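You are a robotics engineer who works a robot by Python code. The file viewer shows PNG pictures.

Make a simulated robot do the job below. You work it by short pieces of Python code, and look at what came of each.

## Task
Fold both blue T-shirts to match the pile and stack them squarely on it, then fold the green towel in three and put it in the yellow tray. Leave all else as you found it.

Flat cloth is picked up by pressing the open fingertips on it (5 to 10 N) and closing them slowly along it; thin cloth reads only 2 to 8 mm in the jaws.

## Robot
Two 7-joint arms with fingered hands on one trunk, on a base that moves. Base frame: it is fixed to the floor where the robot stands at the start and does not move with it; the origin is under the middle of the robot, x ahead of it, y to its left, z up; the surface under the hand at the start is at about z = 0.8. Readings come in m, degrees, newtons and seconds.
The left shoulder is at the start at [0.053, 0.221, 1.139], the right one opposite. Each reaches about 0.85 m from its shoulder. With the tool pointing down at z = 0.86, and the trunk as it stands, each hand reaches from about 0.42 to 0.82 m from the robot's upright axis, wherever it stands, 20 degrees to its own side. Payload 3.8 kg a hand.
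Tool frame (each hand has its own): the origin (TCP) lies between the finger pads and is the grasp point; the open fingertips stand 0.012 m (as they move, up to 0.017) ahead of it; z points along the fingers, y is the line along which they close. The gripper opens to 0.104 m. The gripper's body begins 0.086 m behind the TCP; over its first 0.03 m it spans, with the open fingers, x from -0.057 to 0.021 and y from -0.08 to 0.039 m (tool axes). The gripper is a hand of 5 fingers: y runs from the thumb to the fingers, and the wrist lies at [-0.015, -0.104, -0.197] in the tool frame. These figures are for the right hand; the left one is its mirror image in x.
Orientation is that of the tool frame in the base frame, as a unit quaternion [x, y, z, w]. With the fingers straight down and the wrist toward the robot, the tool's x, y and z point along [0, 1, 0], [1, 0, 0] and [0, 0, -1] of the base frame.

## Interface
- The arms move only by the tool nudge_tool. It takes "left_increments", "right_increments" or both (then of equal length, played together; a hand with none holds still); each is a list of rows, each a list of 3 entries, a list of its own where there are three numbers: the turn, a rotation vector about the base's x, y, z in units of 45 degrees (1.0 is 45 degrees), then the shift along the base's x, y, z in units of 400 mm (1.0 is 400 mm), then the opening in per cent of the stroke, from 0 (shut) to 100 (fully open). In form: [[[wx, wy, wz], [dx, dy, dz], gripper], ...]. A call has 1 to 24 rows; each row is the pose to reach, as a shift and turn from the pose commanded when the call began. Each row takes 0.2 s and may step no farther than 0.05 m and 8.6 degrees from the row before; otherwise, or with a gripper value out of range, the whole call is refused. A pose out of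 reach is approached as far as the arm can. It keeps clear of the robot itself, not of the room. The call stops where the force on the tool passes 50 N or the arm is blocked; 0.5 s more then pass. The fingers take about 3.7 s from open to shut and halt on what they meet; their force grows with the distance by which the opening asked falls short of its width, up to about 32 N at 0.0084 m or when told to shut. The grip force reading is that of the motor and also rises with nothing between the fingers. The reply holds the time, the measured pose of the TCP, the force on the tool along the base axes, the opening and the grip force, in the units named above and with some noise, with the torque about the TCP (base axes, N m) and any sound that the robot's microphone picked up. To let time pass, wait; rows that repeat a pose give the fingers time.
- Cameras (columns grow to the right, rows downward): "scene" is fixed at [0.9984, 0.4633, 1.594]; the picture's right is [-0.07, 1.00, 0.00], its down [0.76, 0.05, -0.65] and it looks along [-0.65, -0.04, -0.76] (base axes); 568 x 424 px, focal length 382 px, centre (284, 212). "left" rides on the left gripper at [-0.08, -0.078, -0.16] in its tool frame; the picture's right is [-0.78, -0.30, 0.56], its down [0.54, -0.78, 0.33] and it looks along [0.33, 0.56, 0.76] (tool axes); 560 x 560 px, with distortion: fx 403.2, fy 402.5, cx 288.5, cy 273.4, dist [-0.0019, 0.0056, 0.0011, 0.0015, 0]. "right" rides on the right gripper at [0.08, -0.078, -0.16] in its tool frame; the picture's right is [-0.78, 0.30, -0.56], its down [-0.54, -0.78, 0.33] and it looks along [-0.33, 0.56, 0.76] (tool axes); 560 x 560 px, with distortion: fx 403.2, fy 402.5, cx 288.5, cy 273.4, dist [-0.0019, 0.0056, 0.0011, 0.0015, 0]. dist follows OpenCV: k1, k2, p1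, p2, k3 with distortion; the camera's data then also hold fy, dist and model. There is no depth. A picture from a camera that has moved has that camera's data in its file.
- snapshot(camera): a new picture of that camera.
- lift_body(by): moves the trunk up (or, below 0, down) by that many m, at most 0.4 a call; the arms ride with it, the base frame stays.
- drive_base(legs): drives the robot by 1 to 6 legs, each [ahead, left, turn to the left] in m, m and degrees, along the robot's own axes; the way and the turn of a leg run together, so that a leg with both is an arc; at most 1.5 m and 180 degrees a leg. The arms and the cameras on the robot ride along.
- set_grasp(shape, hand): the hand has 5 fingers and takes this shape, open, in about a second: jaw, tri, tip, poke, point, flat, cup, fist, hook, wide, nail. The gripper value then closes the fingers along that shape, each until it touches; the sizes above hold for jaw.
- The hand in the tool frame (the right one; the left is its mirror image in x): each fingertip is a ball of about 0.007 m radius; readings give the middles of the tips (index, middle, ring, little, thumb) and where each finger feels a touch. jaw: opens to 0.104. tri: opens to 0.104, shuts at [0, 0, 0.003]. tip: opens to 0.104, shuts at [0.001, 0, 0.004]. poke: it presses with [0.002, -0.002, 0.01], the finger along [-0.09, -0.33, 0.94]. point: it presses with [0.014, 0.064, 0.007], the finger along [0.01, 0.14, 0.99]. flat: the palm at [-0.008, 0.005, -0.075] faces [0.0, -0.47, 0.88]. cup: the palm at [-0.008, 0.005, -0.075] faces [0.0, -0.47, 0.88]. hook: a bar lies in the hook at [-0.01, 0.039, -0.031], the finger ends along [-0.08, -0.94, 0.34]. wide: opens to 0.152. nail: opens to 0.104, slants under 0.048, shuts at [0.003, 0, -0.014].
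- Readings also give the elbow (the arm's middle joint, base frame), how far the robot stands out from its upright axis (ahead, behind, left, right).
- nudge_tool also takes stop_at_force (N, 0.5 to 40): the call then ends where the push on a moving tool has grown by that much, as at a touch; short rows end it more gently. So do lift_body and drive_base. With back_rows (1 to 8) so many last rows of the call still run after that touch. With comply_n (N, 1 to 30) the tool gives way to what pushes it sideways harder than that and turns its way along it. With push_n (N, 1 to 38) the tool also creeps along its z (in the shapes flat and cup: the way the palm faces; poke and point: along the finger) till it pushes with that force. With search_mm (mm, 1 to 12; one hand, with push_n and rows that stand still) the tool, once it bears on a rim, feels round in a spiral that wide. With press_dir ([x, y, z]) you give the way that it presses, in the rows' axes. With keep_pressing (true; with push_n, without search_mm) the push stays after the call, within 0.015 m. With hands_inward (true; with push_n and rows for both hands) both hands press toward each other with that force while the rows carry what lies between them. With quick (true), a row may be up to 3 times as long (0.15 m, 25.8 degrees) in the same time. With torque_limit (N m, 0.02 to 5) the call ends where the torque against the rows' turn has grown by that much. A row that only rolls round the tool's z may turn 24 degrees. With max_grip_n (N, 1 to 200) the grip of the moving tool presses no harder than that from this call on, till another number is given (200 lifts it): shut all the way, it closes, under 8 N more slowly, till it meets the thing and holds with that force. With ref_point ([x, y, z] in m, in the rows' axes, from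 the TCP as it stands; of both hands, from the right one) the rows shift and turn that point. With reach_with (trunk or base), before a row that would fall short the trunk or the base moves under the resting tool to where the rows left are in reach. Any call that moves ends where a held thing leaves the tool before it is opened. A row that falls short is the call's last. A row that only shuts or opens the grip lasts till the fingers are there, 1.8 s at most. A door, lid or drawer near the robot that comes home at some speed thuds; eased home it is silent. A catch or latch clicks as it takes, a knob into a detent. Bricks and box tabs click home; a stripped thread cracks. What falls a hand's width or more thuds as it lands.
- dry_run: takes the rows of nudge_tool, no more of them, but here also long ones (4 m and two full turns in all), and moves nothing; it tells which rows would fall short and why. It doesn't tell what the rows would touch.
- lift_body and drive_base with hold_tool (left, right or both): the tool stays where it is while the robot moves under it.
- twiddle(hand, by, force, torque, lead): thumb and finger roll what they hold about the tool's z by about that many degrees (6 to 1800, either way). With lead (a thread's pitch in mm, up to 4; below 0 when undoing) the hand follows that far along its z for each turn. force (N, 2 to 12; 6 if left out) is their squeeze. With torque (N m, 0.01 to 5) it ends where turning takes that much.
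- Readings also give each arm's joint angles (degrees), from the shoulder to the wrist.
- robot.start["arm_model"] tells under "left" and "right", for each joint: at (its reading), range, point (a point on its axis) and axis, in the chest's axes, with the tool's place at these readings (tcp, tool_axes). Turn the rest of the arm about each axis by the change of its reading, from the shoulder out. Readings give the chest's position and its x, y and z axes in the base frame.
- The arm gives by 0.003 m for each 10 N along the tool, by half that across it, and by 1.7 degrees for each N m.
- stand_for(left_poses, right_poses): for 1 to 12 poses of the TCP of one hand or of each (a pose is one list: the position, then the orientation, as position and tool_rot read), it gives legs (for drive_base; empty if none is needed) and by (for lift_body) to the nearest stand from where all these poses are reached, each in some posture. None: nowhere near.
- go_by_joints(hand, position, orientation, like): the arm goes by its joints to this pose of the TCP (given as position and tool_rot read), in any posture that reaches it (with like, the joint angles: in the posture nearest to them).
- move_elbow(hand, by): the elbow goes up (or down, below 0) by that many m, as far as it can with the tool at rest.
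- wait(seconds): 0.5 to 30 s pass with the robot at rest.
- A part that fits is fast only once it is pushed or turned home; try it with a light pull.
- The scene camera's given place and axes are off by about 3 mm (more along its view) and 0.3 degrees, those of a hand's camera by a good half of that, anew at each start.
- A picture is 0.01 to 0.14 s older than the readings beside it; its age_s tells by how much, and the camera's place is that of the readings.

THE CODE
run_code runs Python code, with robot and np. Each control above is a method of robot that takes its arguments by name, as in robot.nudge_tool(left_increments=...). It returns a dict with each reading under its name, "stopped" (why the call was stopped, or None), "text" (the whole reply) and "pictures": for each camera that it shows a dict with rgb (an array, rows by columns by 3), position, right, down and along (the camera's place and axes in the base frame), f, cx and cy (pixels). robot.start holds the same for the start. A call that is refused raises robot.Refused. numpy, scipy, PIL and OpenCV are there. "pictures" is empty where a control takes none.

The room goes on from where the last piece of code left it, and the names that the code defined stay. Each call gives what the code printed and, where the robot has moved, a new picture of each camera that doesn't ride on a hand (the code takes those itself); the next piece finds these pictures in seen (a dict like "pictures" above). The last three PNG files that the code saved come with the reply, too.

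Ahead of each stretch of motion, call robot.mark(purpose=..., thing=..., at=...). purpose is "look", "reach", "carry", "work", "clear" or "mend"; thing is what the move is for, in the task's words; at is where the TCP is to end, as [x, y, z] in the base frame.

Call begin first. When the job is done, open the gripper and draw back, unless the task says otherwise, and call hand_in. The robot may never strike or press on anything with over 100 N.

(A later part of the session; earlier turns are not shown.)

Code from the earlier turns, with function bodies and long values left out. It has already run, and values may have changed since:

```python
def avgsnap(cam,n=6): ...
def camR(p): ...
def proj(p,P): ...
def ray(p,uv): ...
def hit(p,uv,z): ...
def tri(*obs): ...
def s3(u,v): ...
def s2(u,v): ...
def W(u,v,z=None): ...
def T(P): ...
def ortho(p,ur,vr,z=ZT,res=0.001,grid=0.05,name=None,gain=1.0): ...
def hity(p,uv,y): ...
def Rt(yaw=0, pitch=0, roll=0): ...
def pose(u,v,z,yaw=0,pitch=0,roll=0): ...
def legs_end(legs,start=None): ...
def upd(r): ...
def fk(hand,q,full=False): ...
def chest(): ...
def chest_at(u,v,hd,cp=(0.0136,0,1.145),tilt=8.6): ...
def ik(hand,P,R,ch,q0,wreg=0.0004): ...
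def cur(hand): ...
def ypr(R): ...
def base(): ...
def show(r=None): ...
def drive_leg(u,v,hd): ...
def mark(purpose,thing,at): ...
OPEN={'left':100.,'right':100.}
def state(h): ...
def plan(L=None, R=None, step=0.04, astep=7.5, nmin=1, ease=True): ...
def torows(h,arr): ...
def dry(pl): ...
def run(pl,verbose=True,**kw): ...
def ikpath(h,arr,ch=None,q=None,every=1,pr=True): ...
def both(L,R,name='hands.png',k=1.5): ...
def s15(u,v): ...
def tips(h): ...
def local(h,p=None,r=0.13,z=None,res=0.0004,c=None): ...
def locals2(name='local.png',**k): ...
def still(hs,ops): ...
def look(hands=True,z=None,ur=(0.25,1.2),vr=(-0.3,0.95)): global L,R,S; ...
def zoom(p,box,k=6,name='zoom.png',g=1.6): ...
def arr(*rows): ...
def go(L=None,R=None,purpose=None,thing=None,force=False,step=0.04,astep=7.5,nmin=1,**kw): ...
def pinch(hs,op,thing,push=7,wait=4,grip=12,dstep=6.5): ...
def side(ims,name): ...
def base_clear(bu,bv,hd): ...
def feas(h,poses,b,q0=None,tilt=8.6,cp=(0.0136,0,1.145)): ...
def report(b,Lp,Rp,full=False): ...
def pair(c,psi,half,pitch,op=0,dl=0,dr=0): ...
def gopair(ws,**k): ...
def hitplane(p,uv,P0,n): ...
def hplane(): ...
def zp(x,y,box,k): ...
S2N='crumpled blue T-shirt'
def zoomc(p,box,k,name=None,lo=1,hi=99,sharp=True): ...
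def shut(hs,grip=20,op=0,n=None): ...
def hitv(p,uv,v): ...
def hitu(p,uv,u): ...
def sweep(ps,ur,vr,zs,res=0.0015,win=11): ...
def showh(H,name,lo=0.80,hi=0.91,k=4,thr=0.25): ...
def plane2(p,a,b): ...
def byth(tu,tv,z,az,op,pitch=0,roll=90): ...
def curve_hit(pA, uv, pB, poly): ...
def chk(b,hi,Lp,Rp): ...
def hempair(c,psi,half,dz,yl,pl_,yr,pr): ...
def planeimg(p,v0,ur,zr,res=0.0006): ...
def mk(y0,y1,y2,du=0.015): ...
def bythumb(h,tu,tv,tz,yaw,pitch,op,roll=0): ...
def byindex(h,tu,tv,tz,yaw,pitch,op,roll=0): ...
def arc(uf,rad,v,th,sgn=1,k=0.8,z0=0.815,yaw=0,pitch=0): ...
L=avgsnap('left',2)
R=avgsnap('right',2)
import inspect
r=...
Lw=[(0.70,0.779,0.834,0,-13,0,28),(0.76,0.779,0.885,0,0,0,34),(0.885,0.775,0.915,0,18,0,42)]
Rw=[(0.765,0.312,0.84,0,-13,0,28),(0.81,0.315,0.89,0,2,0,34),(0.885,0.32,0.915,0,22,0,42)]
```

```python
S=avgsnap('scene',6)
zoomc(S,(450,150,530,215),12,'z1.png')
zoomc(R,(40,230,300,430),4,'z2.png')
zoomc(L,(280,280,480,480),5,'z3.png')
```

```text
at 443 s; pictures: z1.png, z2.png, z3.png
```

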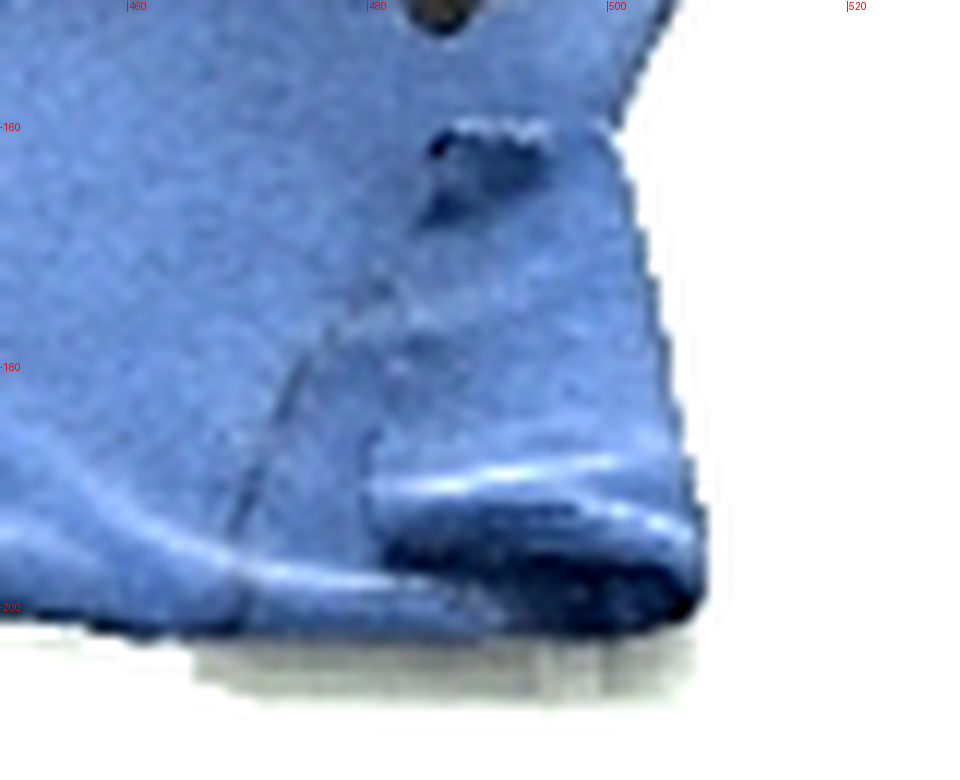

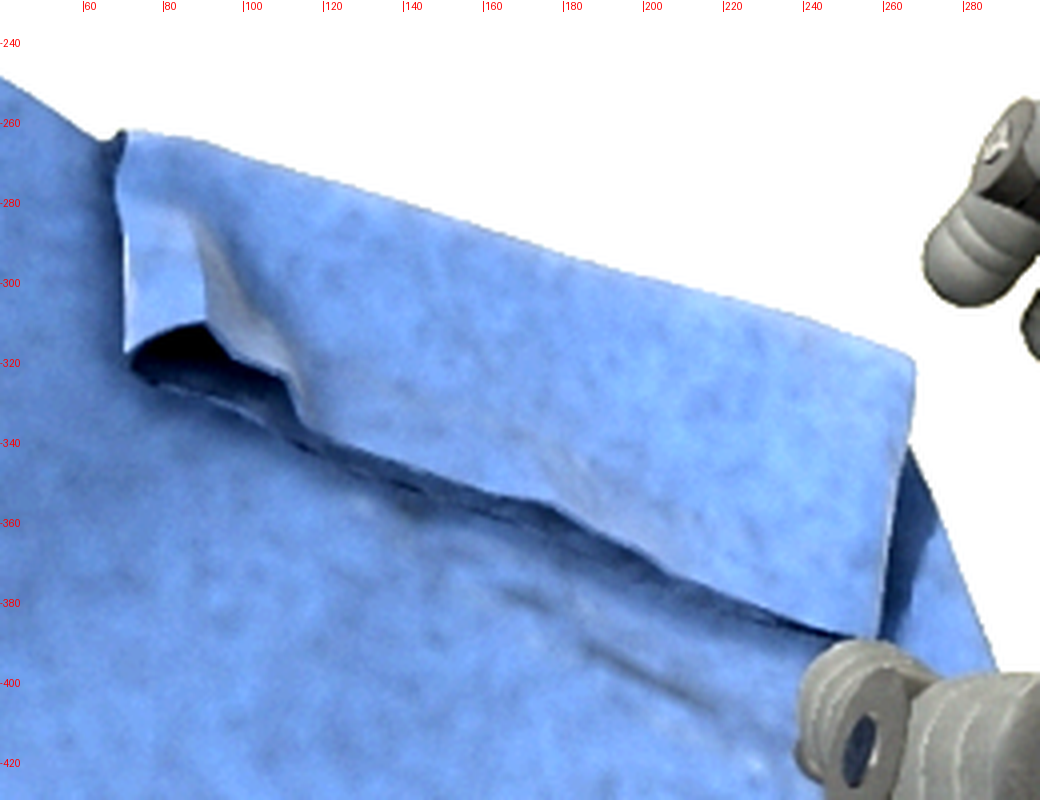

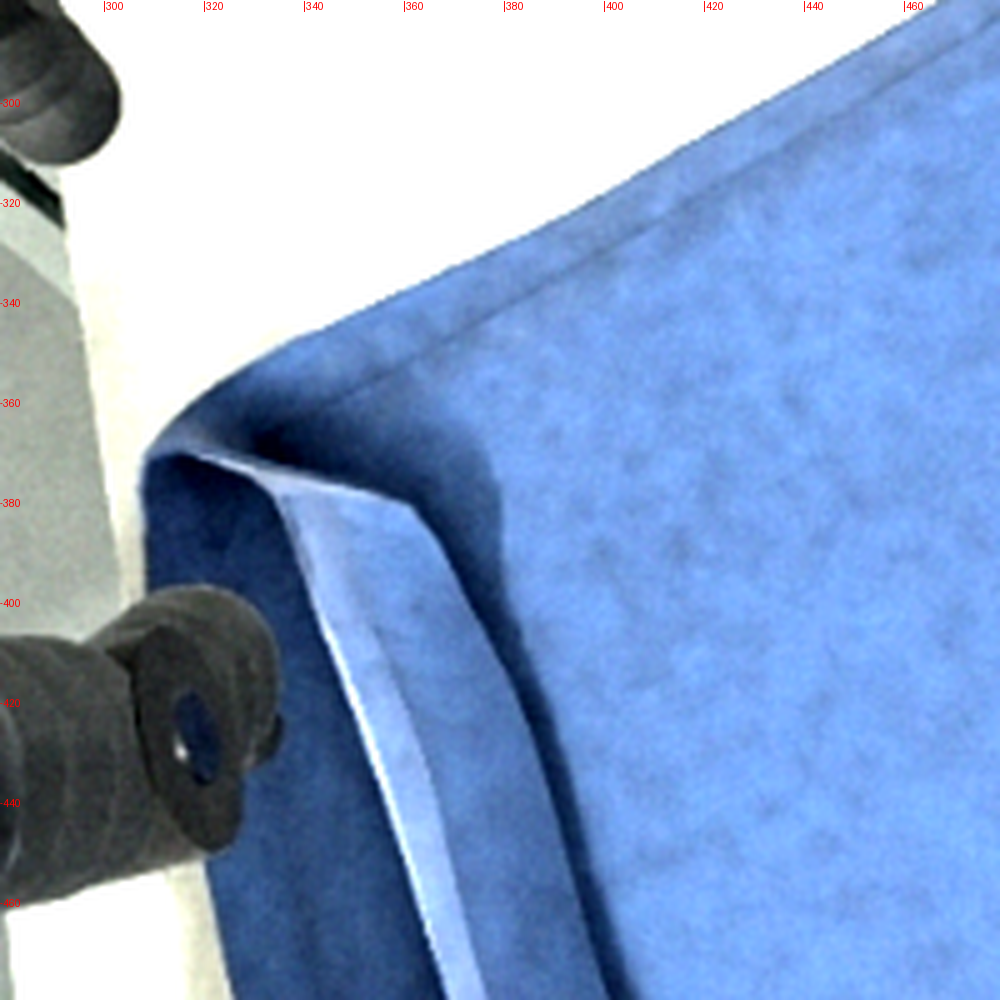

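```python
def tt(*o):
    r=tri(*o)
    return r
print(tt((S,(480.3,191)),(R,(259,389))))
print(tt((S,(485,160.5)),(R,(70.5,317))))
print(tt((S,(507.5,194)),(R,(267,320))))
print(tt((S,(500.5,160.5)),(R,(69,262))))
for uv in [(259,389),(230,384),(200,372),(170,358),(140,350),(115,339),(76,324),(64,264),(267,340),(288,397)]:
    print(uv,[T(hit(R,uv,z)).round(3) for z in (0.803,0.815,0.825)])
for uv in [(308,372),(340,346),(380,328),(460,283),(361,380),(382,415)]:
    print(uv,[T(hit(L,uv,z)).round(3) for z in (0.803,0.815,0.825)])
```

```text
(array([0.22368846, 0.95809072, 0.81704303]), [0.0028732272507893913, 0.0028732272507890795])
(array([0.0911736 , 1.00735271, 0.81497305]), [0.002636839288103383, 0.0026368392881032207])
(array([0.24496731, 1.01805715, 0.82986037]), [0.005310443544772818, 0.005310443544772631])
(array([0.09074607, 1.05173706, 0.81619909]), [0.003794440241685349, 0.0037944402416850826])
(259, 389) [array([0.956, 0.258, 0.803]), array([0.945, 0.266, 0.815]), array([0.936, 0.272, 0.825])]
(230, 384) [array([0.946, 0.285, 0.803]), array([0.936, 0.291, 0.815]), array([0.928, 0.296, 0.825])]
(200, 372) [array([0.943, 0.311, 0.803]), array([0.933, 0.316, 0.815]), array([0.925, 0.32 , 0.825])]
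(170, 358) [array([0.941, 0.336, 0.803]), array([0.931, 0.339, 0.815]), array([0.923, 0.342, 0.825])]
(140, 350) [array([0.935, 0.358, 0.803]), array([0.925, 0.36 , 0.815]), array([0.918, 0.362, 0.825])]
(115, 339) [array([0.933, 0.376, 0.803]), array([0.924, 0.377, 0.815]), array([0.916, 0.378, 0.825])]
(76, 324) [array([0.929, 0.401, 0.803]), array([0.92 , 0.401, 0.815]), array([0.913, 0.401, 0.825])]
(64, 264) [array([0.968, 0.43 , 0.803]), array([0.957, 0.429, 0.815]), array([0.948, 0.427, 0.825])]
(267, 340) [array([1.01 , 0.258, 0.803]), array([0.997, 0.265, 0.815]), array([0.986, 0.271, 0.825])]
(288, 397) [array([0.963, 0.229, 0.803]), array([0.952, 0.238, 0.815]), array([0.943, 0.245, 0.825])]
(308, 372) [array([0.965, 0.838, 0.803]), array([0.955, 0.831, 0.815]), array([0.947, 0.825, 0.825])]
(340, 346) [array([0.972, 0.804, 0.803]), array([0.962, 0.798, 0.815]), array([0.953, 0.794, 0.825])]
(380, 328) [array([0.968, 0.767, 0.803]), array([0.958, 0.763, 0.815]), array([0.949, 0.76 , 0.825])]
(460, 283) [array([0.968, 0.7  , 0.803]), array([0.957, 0.699, 0.815]), array([0.949, 0.699, 0.825])]
(361, 380) [array([0.934, 0.795, 0.803]), array([0.926, 0.79 , 0.815]), array([0.919, 0.785, 0.825])]
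(382, 415) [array([0.902, 0.787, 0.803]), array([0.895, 0.783, 0.815]), array([0.89 , 0.779, 0.825])]
at 443 s; pictures: none, as the robot has not moved
```

```python
Lw=[(0.932,0.769,0.85,0,5,0,38),(0.938,0.768,0.814,0,0,0,38)]
Rw=[bythumb('right',0.895,0.298,0.85,0,27,42),bythumb('right',0.915,0.296,0.8145,0,28,42)]
print(Rw)
go(L=Lw,R=Rw,purpose='reach',thing=S2N,step=0.03)
print(tips('left').round(3),tips('right').round(3))
look(ur=(0.45,1.1),vr=(0.1,0.95))
```

```text
[(np.float64(0.9202256631825623), np.float64(0.298), np.float64(0.8662200960847931), 0, 27, 0, 42), (np.float64(0.9399387414825527), np.float64(0.296), np.float64(0.8311578742121077), 0, 28, 0, 42)]
stopped: None []
t 445.2 base [0.22 0.53 0.  ] trunk [-0.218, 0.238] out [0.78, 0.38, 0.42, 0.47]
left [0.937 0.768 0.813] [-0.1  0.1 -0.1] F [-0.5  0.2  0.8] gap 0.0405 gf 0.1 q [ 70  29 -58  57  46 -55  25] el [0.52 0.87 1.03]
right [0.94  0.296 0.831] [ 0.1 28.4  0.3] F [-0.3  0.2  0. ] gap 0.0438 gf 0.0 q [ 55  40 -54  79   9 -36  57] el [0.46 0.14 0.99]
[[0.965 0.762 0.809]
 [0.965 0.78  0.809]
 [0.964 0.795 0.814]
 [0.968 0.81  0.826]
 [0.909 0.769 0.81 ]] [[0.967 0.302 0.841]
 [0.968 0.284 0.842]
 [0.966 0.269 0.845]
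 [0.963 0.253 0.857]
 [0.916 0.294 0.815]]
at 445 s; pictures: scene, map.png, hands.png
```

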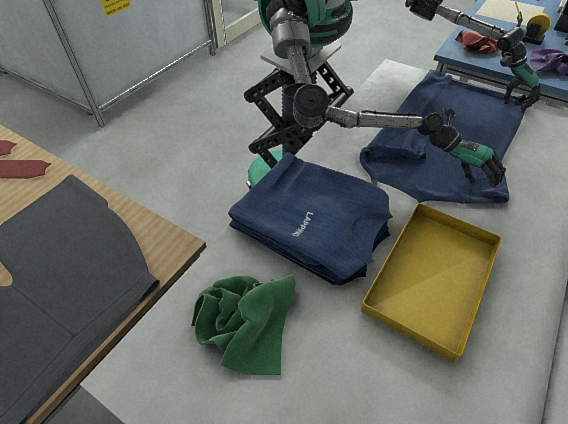

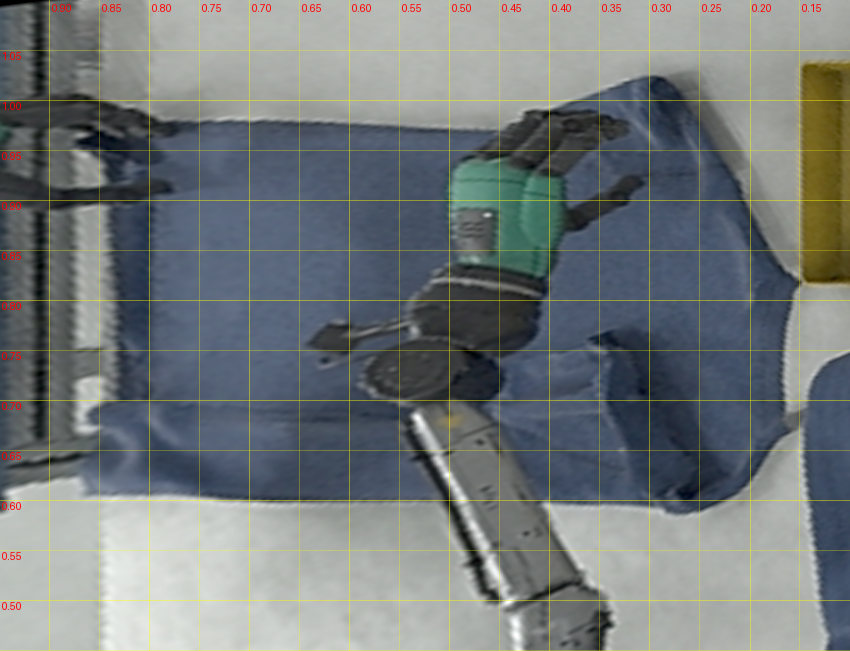

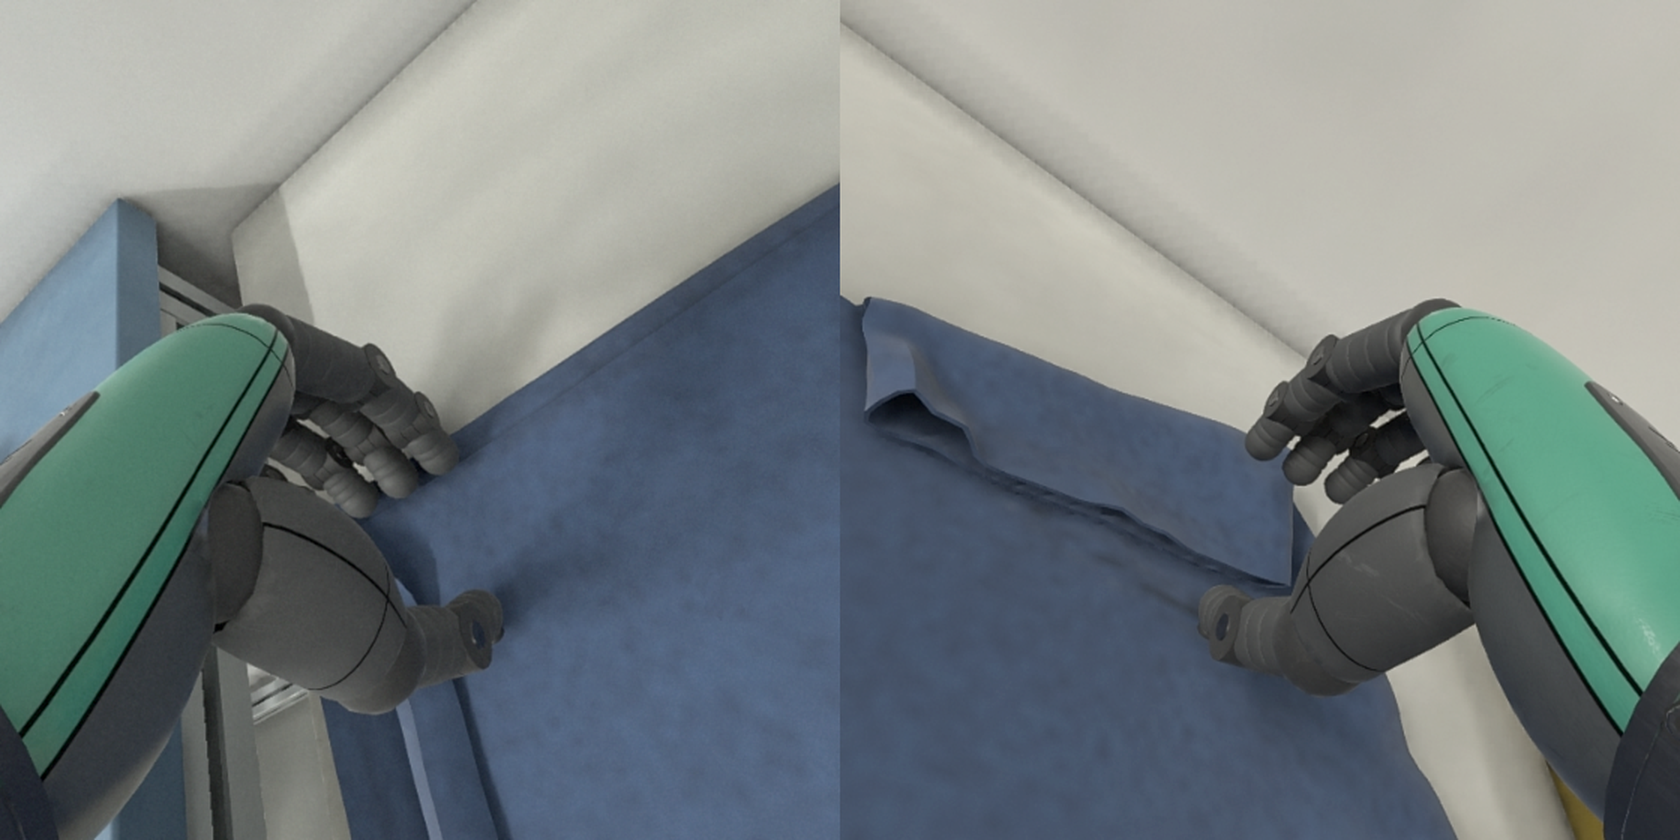

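```python
Rw=[bythumb('right',0.925,0.294,0.8105,0,28,42),bythumb('right',0.958,0.293,0.8105,0,28,42)]
go(R=Rw,purpose='reach',thing=S2N,step=0.012)
pinch(['left'],38,S2N,push=7,wait=4,grip=20)
print(tips('left').round(3),tips('right').round(3))
look(ur=(0.45,1.1),vr=(0.1,0.95))
```

```text
stopped: None []
t 446.8 base [0.22 0.53 0.  ] trunk [-0.218, 0.238] out [0.81, 0.38, 0.42, 0.43]
left [0.937 0.768 0.813] [-0.1  0.1 -0.1] F [-0.8  0.1  0.8] gap 0.0405 gf 0.1 q [ 70  29 -58  57  46 -55  25] el [0.52 0.87 1.03]
right [0.983 0.293 0.828] [-0.4 27.8  0.1] F [-0.4  0.3  0. ] gap 0.0438 gf 0.0 q [ 61  33 -56  64  13 -31  51] el [0.49 0.17 0.99]
stopped: None [('left_mean force', [-0.6, -0.3, 5.76]), ('right_mean force', [-0.36, -0.07, -0.02])]
t 449.9 base [0.22 0.53 0.  ] trunk [-0.218, 0.238] out [0.81, 0.38, 0.42, 0.44]
left [0.938 0.768 0.808] [-0.1  0.6 -0.1] F [-0.6  0.9  8.5] gap 0.0119 gf 20.2 q [ 70  29 -58  56  45 -54  25] el [0.52 0.87 1.02]
right [0.982 0.293 0.828] [-0.3 28.   0.1] F [-0.3  0.3 -0.1] gap 0.0438 gf 0.1 q [ 61  33 -56  64  13 -31  51] el [0.49 0.17 0.99]
[[0.95  0.761 0.805]
 [0.951 0.779 0.805]
 [0.946 0.795 0.807]
 [0.948 0.81  0.819]
 [0.936 0.766 0.809]] [[1.01  0.299 0.838]
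 [1.011 0.282 0.839]
 [1.008 0.267 0.842]
 [1.005 0.25  0.854]
 [0.958 0.292 0.812]]
at 450 s; pictures: scene, map.png, hands.png
```

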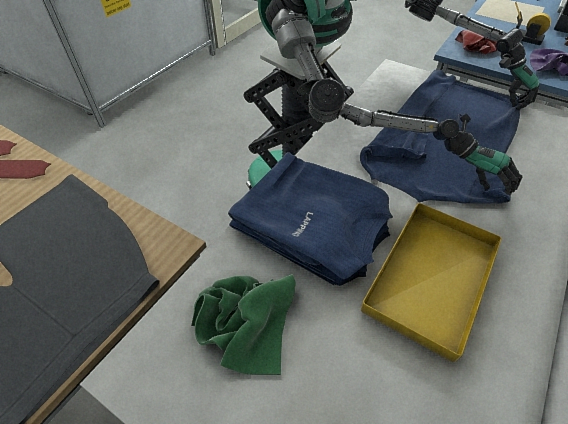

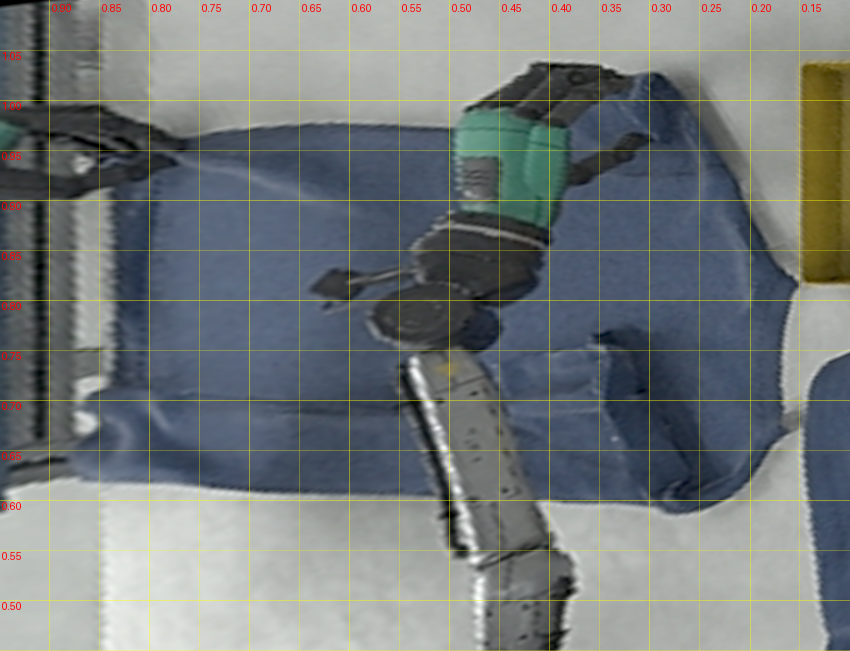

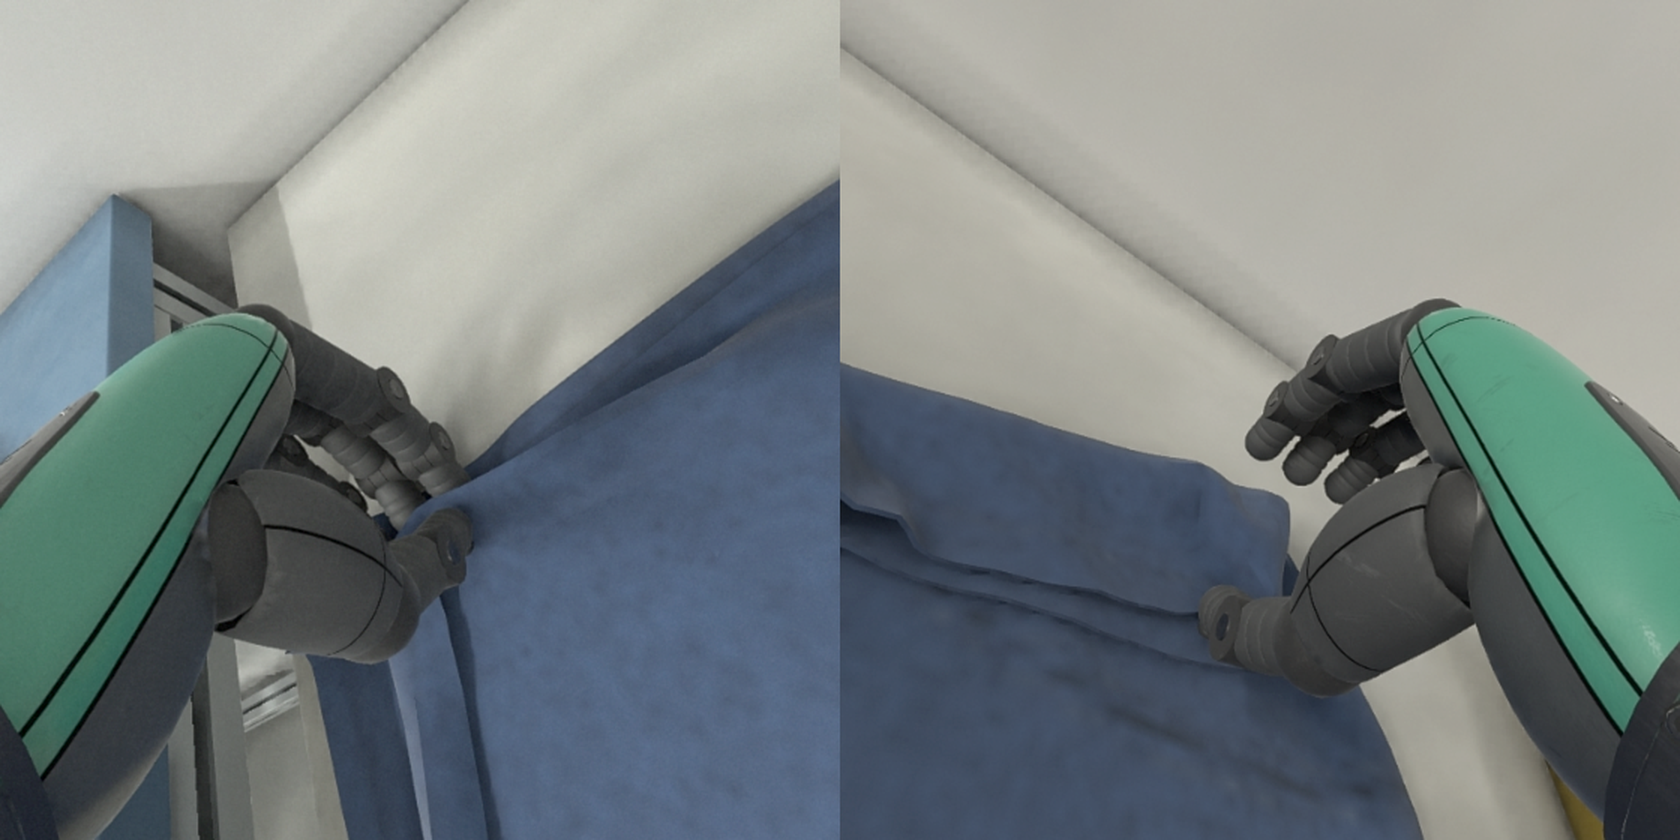

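```python
mark('reach',S2N,(0.965,0.293,0.815))
seq=[(23,37),(19,31),(16,25),(14,19),(13,13),(13,7),(13,0)]
ws=[bythumb('right',0.958,0.293,0.811,0,p,o) for p,o in seq]
pl=plan(R=ws,step=0.05,astep=8,ease=False)
print(np.array(pl['right']).round(3) if isinstance(pl,dict) and False else type(pl), {k:np.array(v).shape for k,v in pl.items()})
arr=np.array(ws+[ws[-1]]*3,float)
print(arr.round(3))
print(np.array(pl['right']).round(3))
```

```text
<class 'dict'> {'right': (3, 7)}
[[ 0.982  0.293  0.824  0.    23.     0.    37.   ]
 [ 0.98   0.293  0.822  0.    19.     0.    31.   ]
 [ 0.977  0.293  0.82   0.    16.     0.    25.   ]
 [ 0.975  0.293  0.818  0.    14.     0.    19.   ]
 [ 0.972  0.293  0.817  0.    13.     0.    13.   ]
 [ 0.969  0.293  0.817  0.    13.     0.     7.   ]
 [ 0.965  0.293  0.816  0.    13.     0.     0.   ]
 [ 0.965  0.293  0.816  0.    13.     0.     0.   ]
 [ 0.965  0.293  0.816  0.    13.     0.     0.   ]
 [ 0.965  0.293  0.816  0.    13.     0.     0.   ]]
[[ 0.982  0.293  0.824  0.    22.626  0.    36.536]
 [ 0.979  0.293  0.821  0.    17.244  0.    27.755]
 [ 0.965  0.293  0.816  0.    13.     0.    -0.   ]]
at 450 s; pictures: none, as the robot has not moved
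```

```python
run({'right':arr},max_grip_n=20)
print(tips('right').round(3))
look(ur=(0.45,1.1),vr=(0.1,0.95))
```

```text
stopped: None [('left_mean force', [-0.95, -0.74, 7.8]), ('right_mean force', [-0.35, 0.24, 0.53])]
t 453.1 base [0.22 0.53 0.  ] trunk [-0.218, 0.238] out [0.78, 0.38, 0.42, 0.43]
left [0.938 0.768 0.808] [-0.1  0.5 -0.2] F [-1.   0.5  7.7] gap 0.0092 gf 19.7 q [ 70  29 -58  56  45 -54  25] el [0.52 0.87 1.03]
right [0.966 0.293 0.815] [ 0.1 13.2 -0.1] F [0.  0.4 0.7] gap 0.0 gf 20.3 q [ 69  32 -63  59  37 -41  35] el [0.51 0.18 1.02]
[[0.969 0.297 0.812]
 [0.97  0.279 0.811]
 [0.966 0.265 0.814]
 [0.965 0.25  0.827]
 [0.964 0.289 0.811]]
at 453 s; pictures: scene, map.png, hands.png
```

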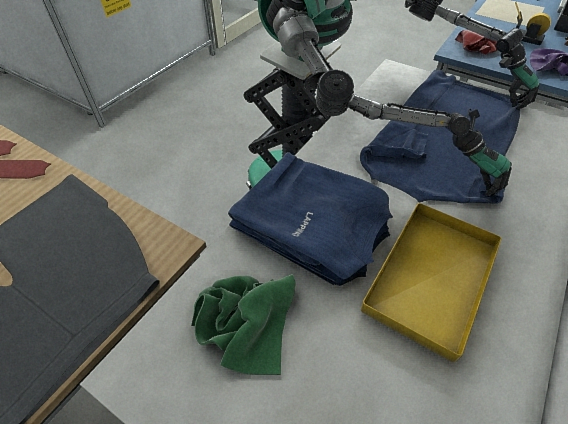

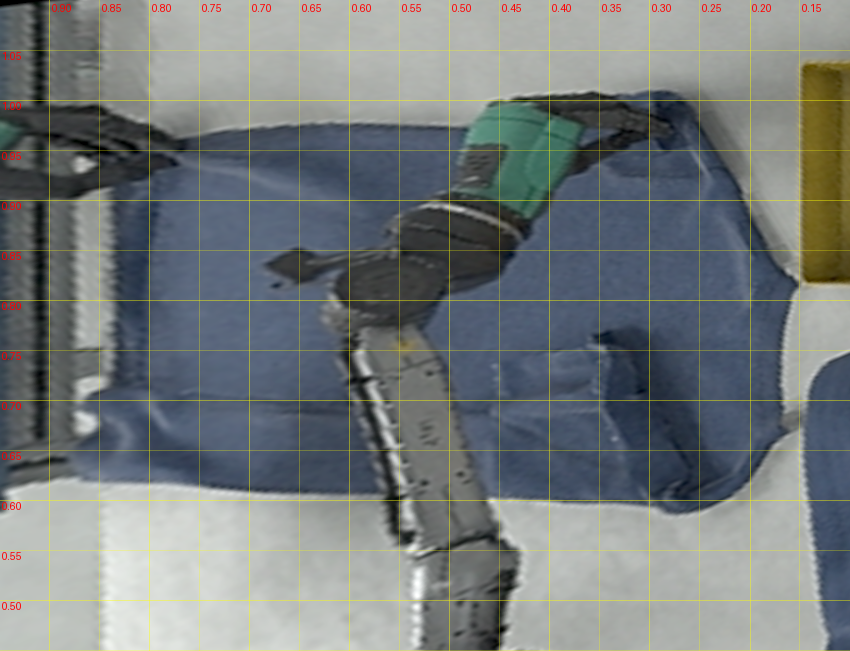

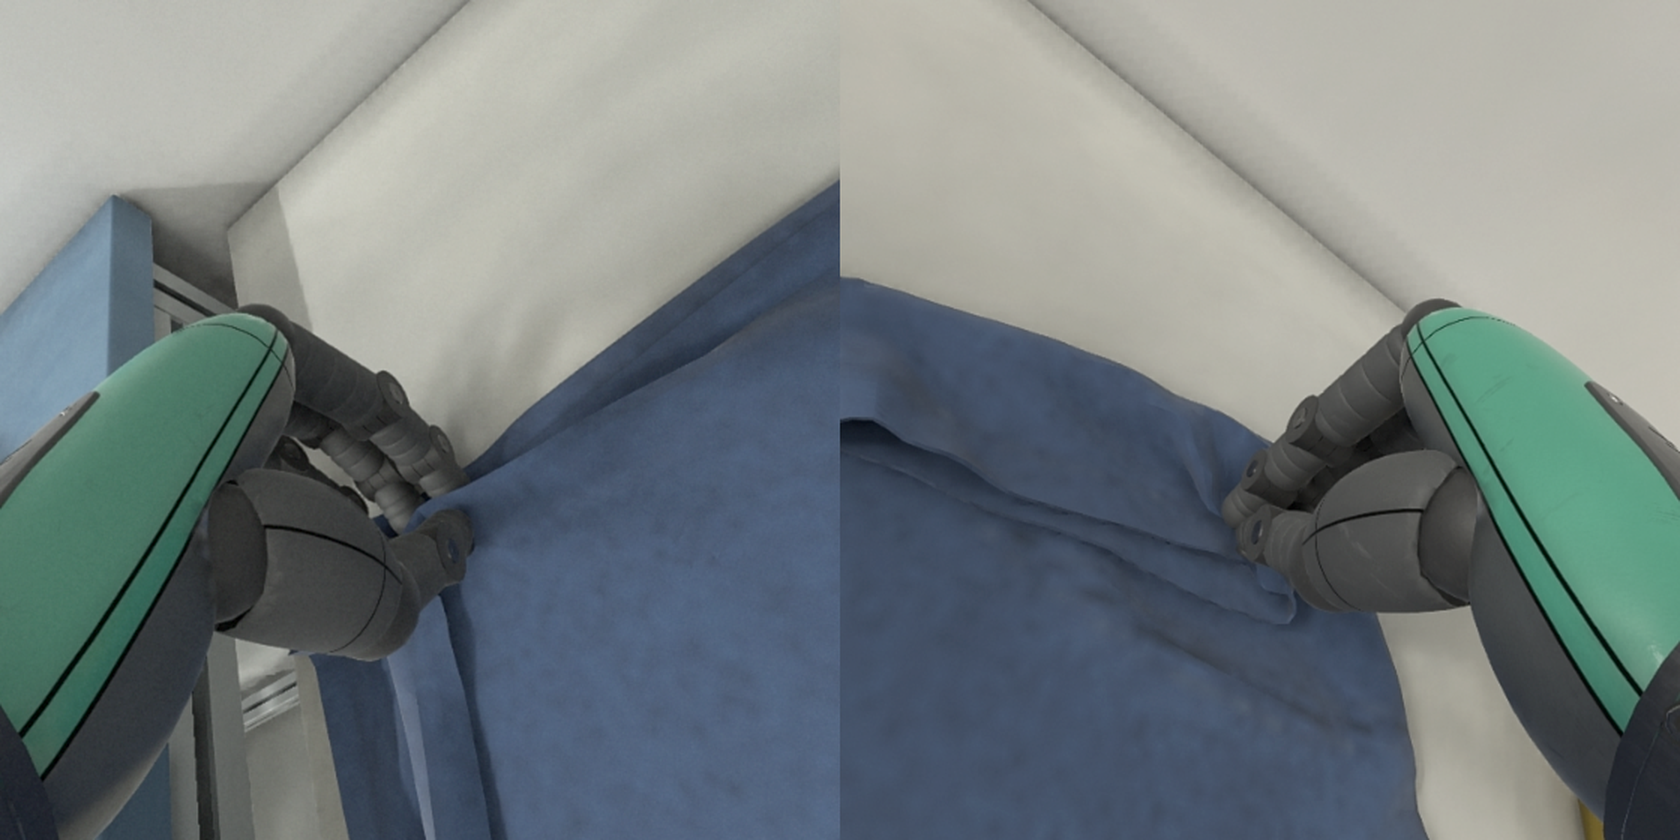

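```python
Lw=[(0.935,0.768,0.825,0,0,0,0),(0.922,0.768,0.842,0,0,0,0)]
Rw=[(0.96,0.294,0.845,0,13,0,0),(0.945,0.296,0.88,0,13,0,0)]
go(L=Lw,R=Rw,purpose='work',thing=S2N,step=0.02)
look(ur=(0.45,1.1),vr=(0.1,0.95))
```

```text
stopped: None []
t 455.2 base [0.22 0.53 0.  ] trunk [-0.218, 0.238] out [0.76, 0.38, 0.44, 0.46]
left [0.922 0.767 0.837] [-0.1 -0.2 -0.1] F [-0.7  0.1  0.4] gap 0.0086 gf 19.7 q [ 70  33 -57  65  46 -60  28] el [0.51 0.89 1.03]
right [0.945 0.296 0.879] [ 0.  12.8 -0.4] F [-0.1  0.3 -0.1] gap 0.0 gf 20.3 q [ 71  38 -60  73  38 -52  37] el [0.5  0.15 1.04]
at 455 s; pictures: scene, map.png, hands.png
```

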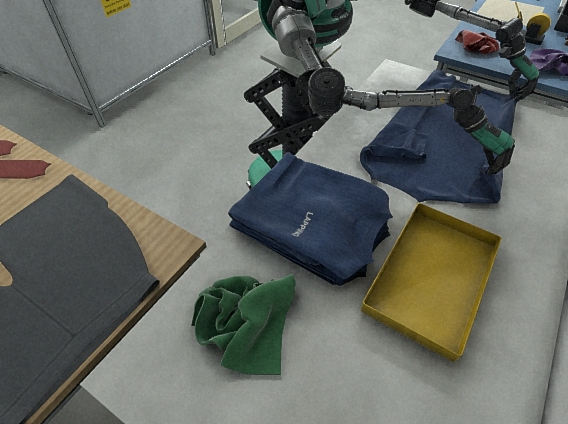

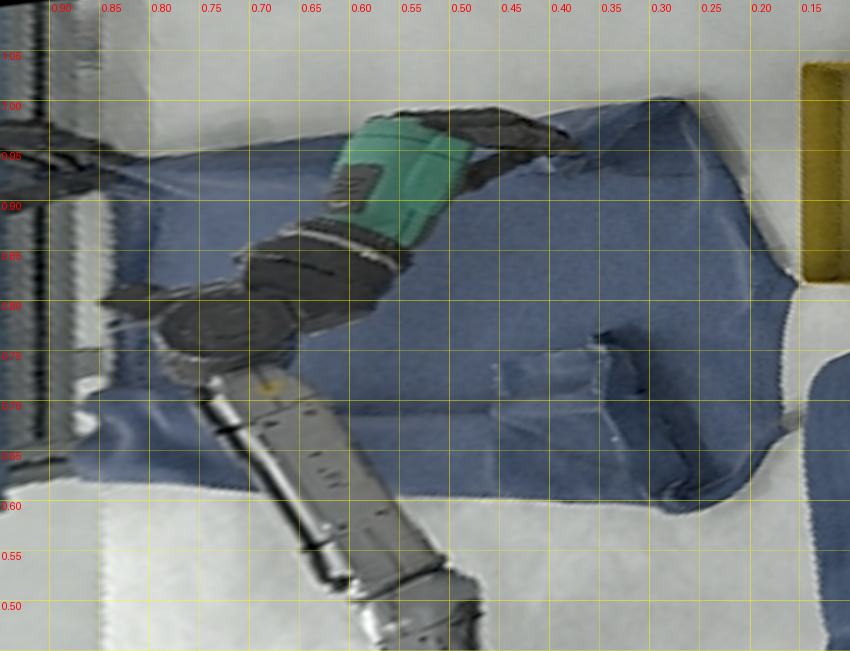

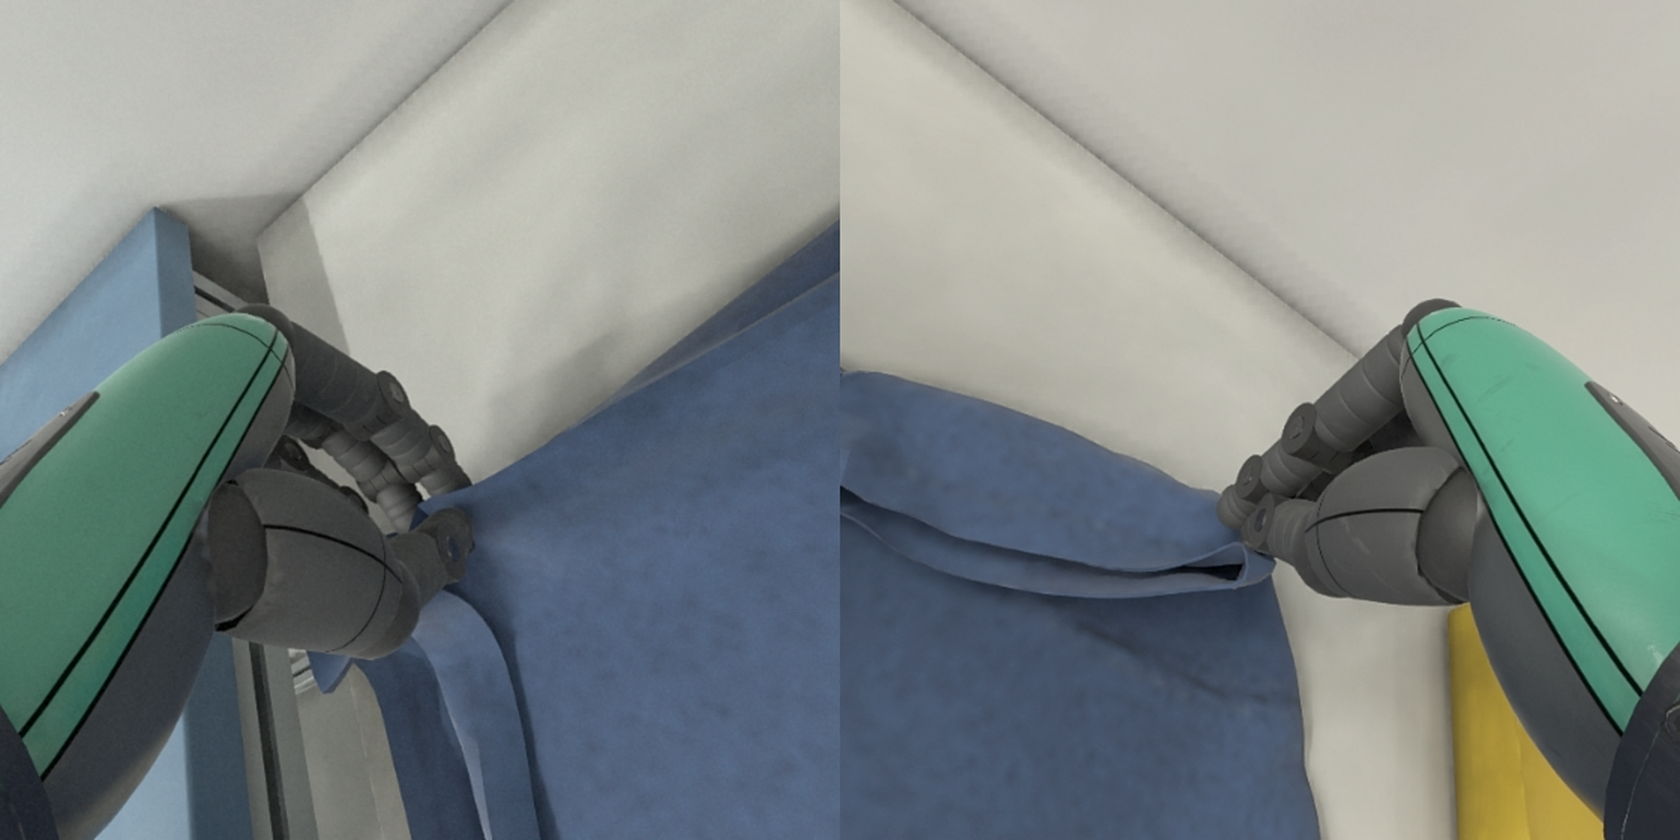

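```python
Lw=[(0.91,0.768,0.848,0,1,0,0),(0.895,0.768,0.852,0,3,0,0),(0.88,0.768,0.85,0,5,0,0),(0.868,0.768,0.843,0,7,0,0),(0.86,0.768,0.833,0,9,0,0)]
Rw=[(0.92,0.30,0.925,0,13,0,0),(0.875,0.303,0.942,0,14,0,0),(0.82,0.305,0.93,0,16,0,0),(0.775,0.305,0.897,0,18,0,0),(0.74,0.305,0.855,0,20,0,0)]
go(L=Lw,R=Rw,purpose='work',thing=S2N,step=0.025)
look(ur=(0.45,1.1),vr=(0.1,0.95))
```

```text
stopped: None []
t 458.1 base [0.22 0.53 0.  ] trunk [-0.218, 0.238] out [0.69, 0.38, 0.5, 0.56]
left [0.86  0.768 0.833] [0.2 8.7 0.2] F [-0.6  0.   0.9] gap 0.0086 gf 19.5 q [ 57  48 -56  93  34 -57  45] el [0.45 0.95 1.01]
right [0.739 0.305 0.855] [-0.1 19.9  0.3] F [0.1 0.3 0.2] gap 0.0 gf 20.5 q [ 48  71 -61 128  12 -56  74] el [0.36 0.04 1.05]
at 459 s; pictures: scene, map.png, hands.png
```

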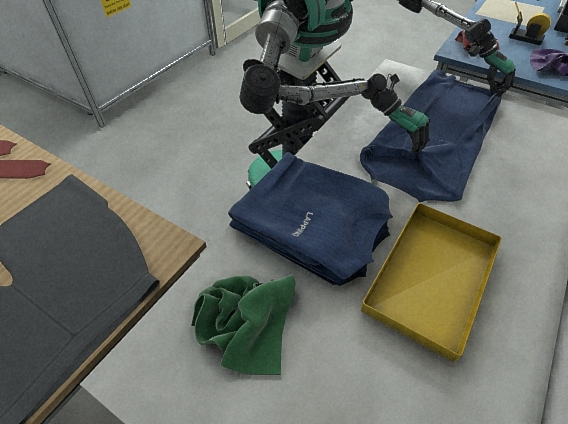

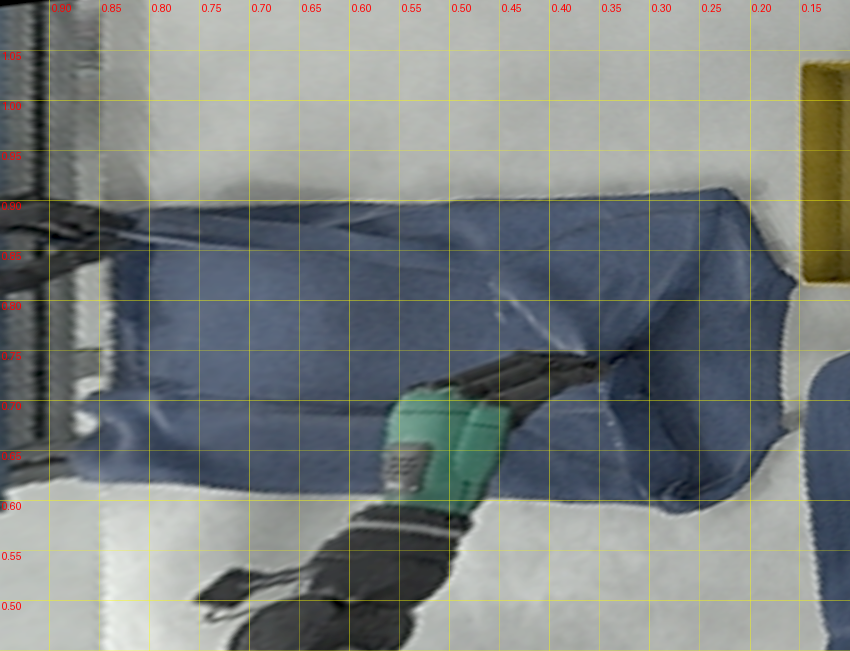

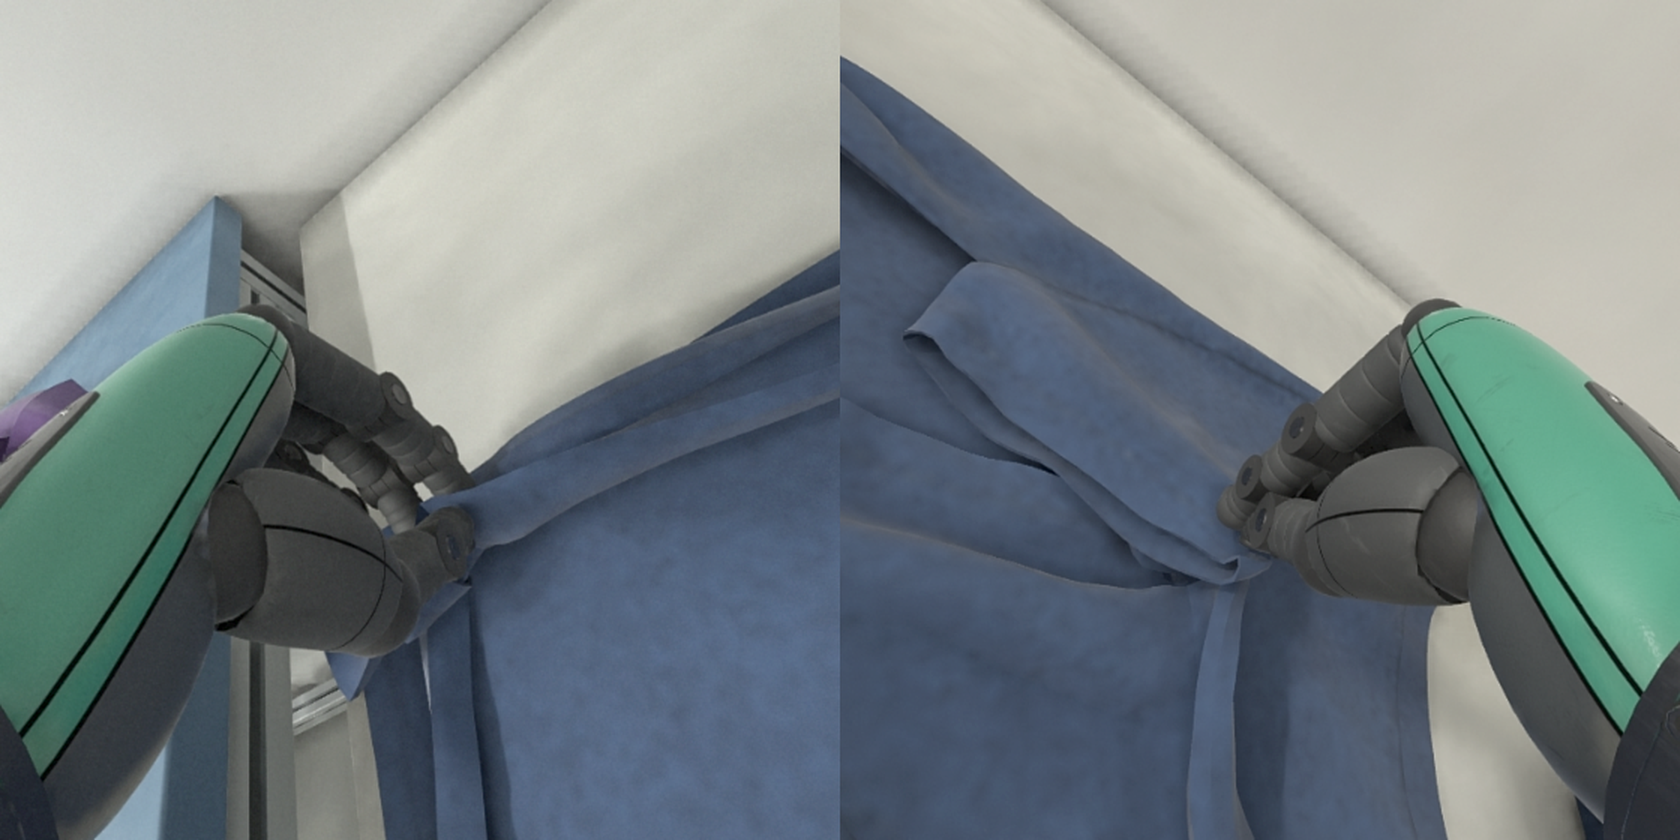

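```python
Lw=[(0.862,0.768,0.836,0,9,0,30)]
Rw=[(0.702,0.302,0.848,0,22,0,0)]
mark('work',S2N,(0.702,0.302,0.848))
cl=state('left'); cr=state('right')
aL=np.array([[0.861,0.768,0.835,0,9,0,o] for o in (12,20,28,34,34,34)],float)
aR=np.array([[0.739+(0.702-0.739)*t,0.305-0.003*t,0.855-0.007*t,0,20+2*t,0,0] for t in (0.15,0.4,0.65,0.85,1,1)],float)
run({'left':aL,'right':aR})
print(tips('left').round(3))
look(ur=(0.45,1.1),vr=(0.1,0.95))
```

```text
stopped: None []
t 460.1 base [0.22 0.53 0.  ] trunk [-0.218, 0.238] out [0.7, 0.38, 0.5, 0.57]
left [0.861 0.768 0.835] [-0.2  9.   0.1] F [-0.7  0.5  0.7] gap 0.0332 gf 0.1 q [ 57  48 -55  93  34 -57  44] el [0.44 0.96 1.01]
right [0.703 0.302 0.848] [ 0.3 21.9 -0.1] F [0.3 0.4 0. ] gap 0.0 gf 19.5 q [ 42  76 -62 134   2 -56  82] el [0.34 0.03 1.07]
[[0.885 0.762 0.835]
 [0.885 0.779 0.834]
 [0.886 0.795 0.837]
 [0.886 0.811 0.851]
 [0.837 0.77  0.828]]
at 460 s; pictures: scene, map.png, hands.png
```

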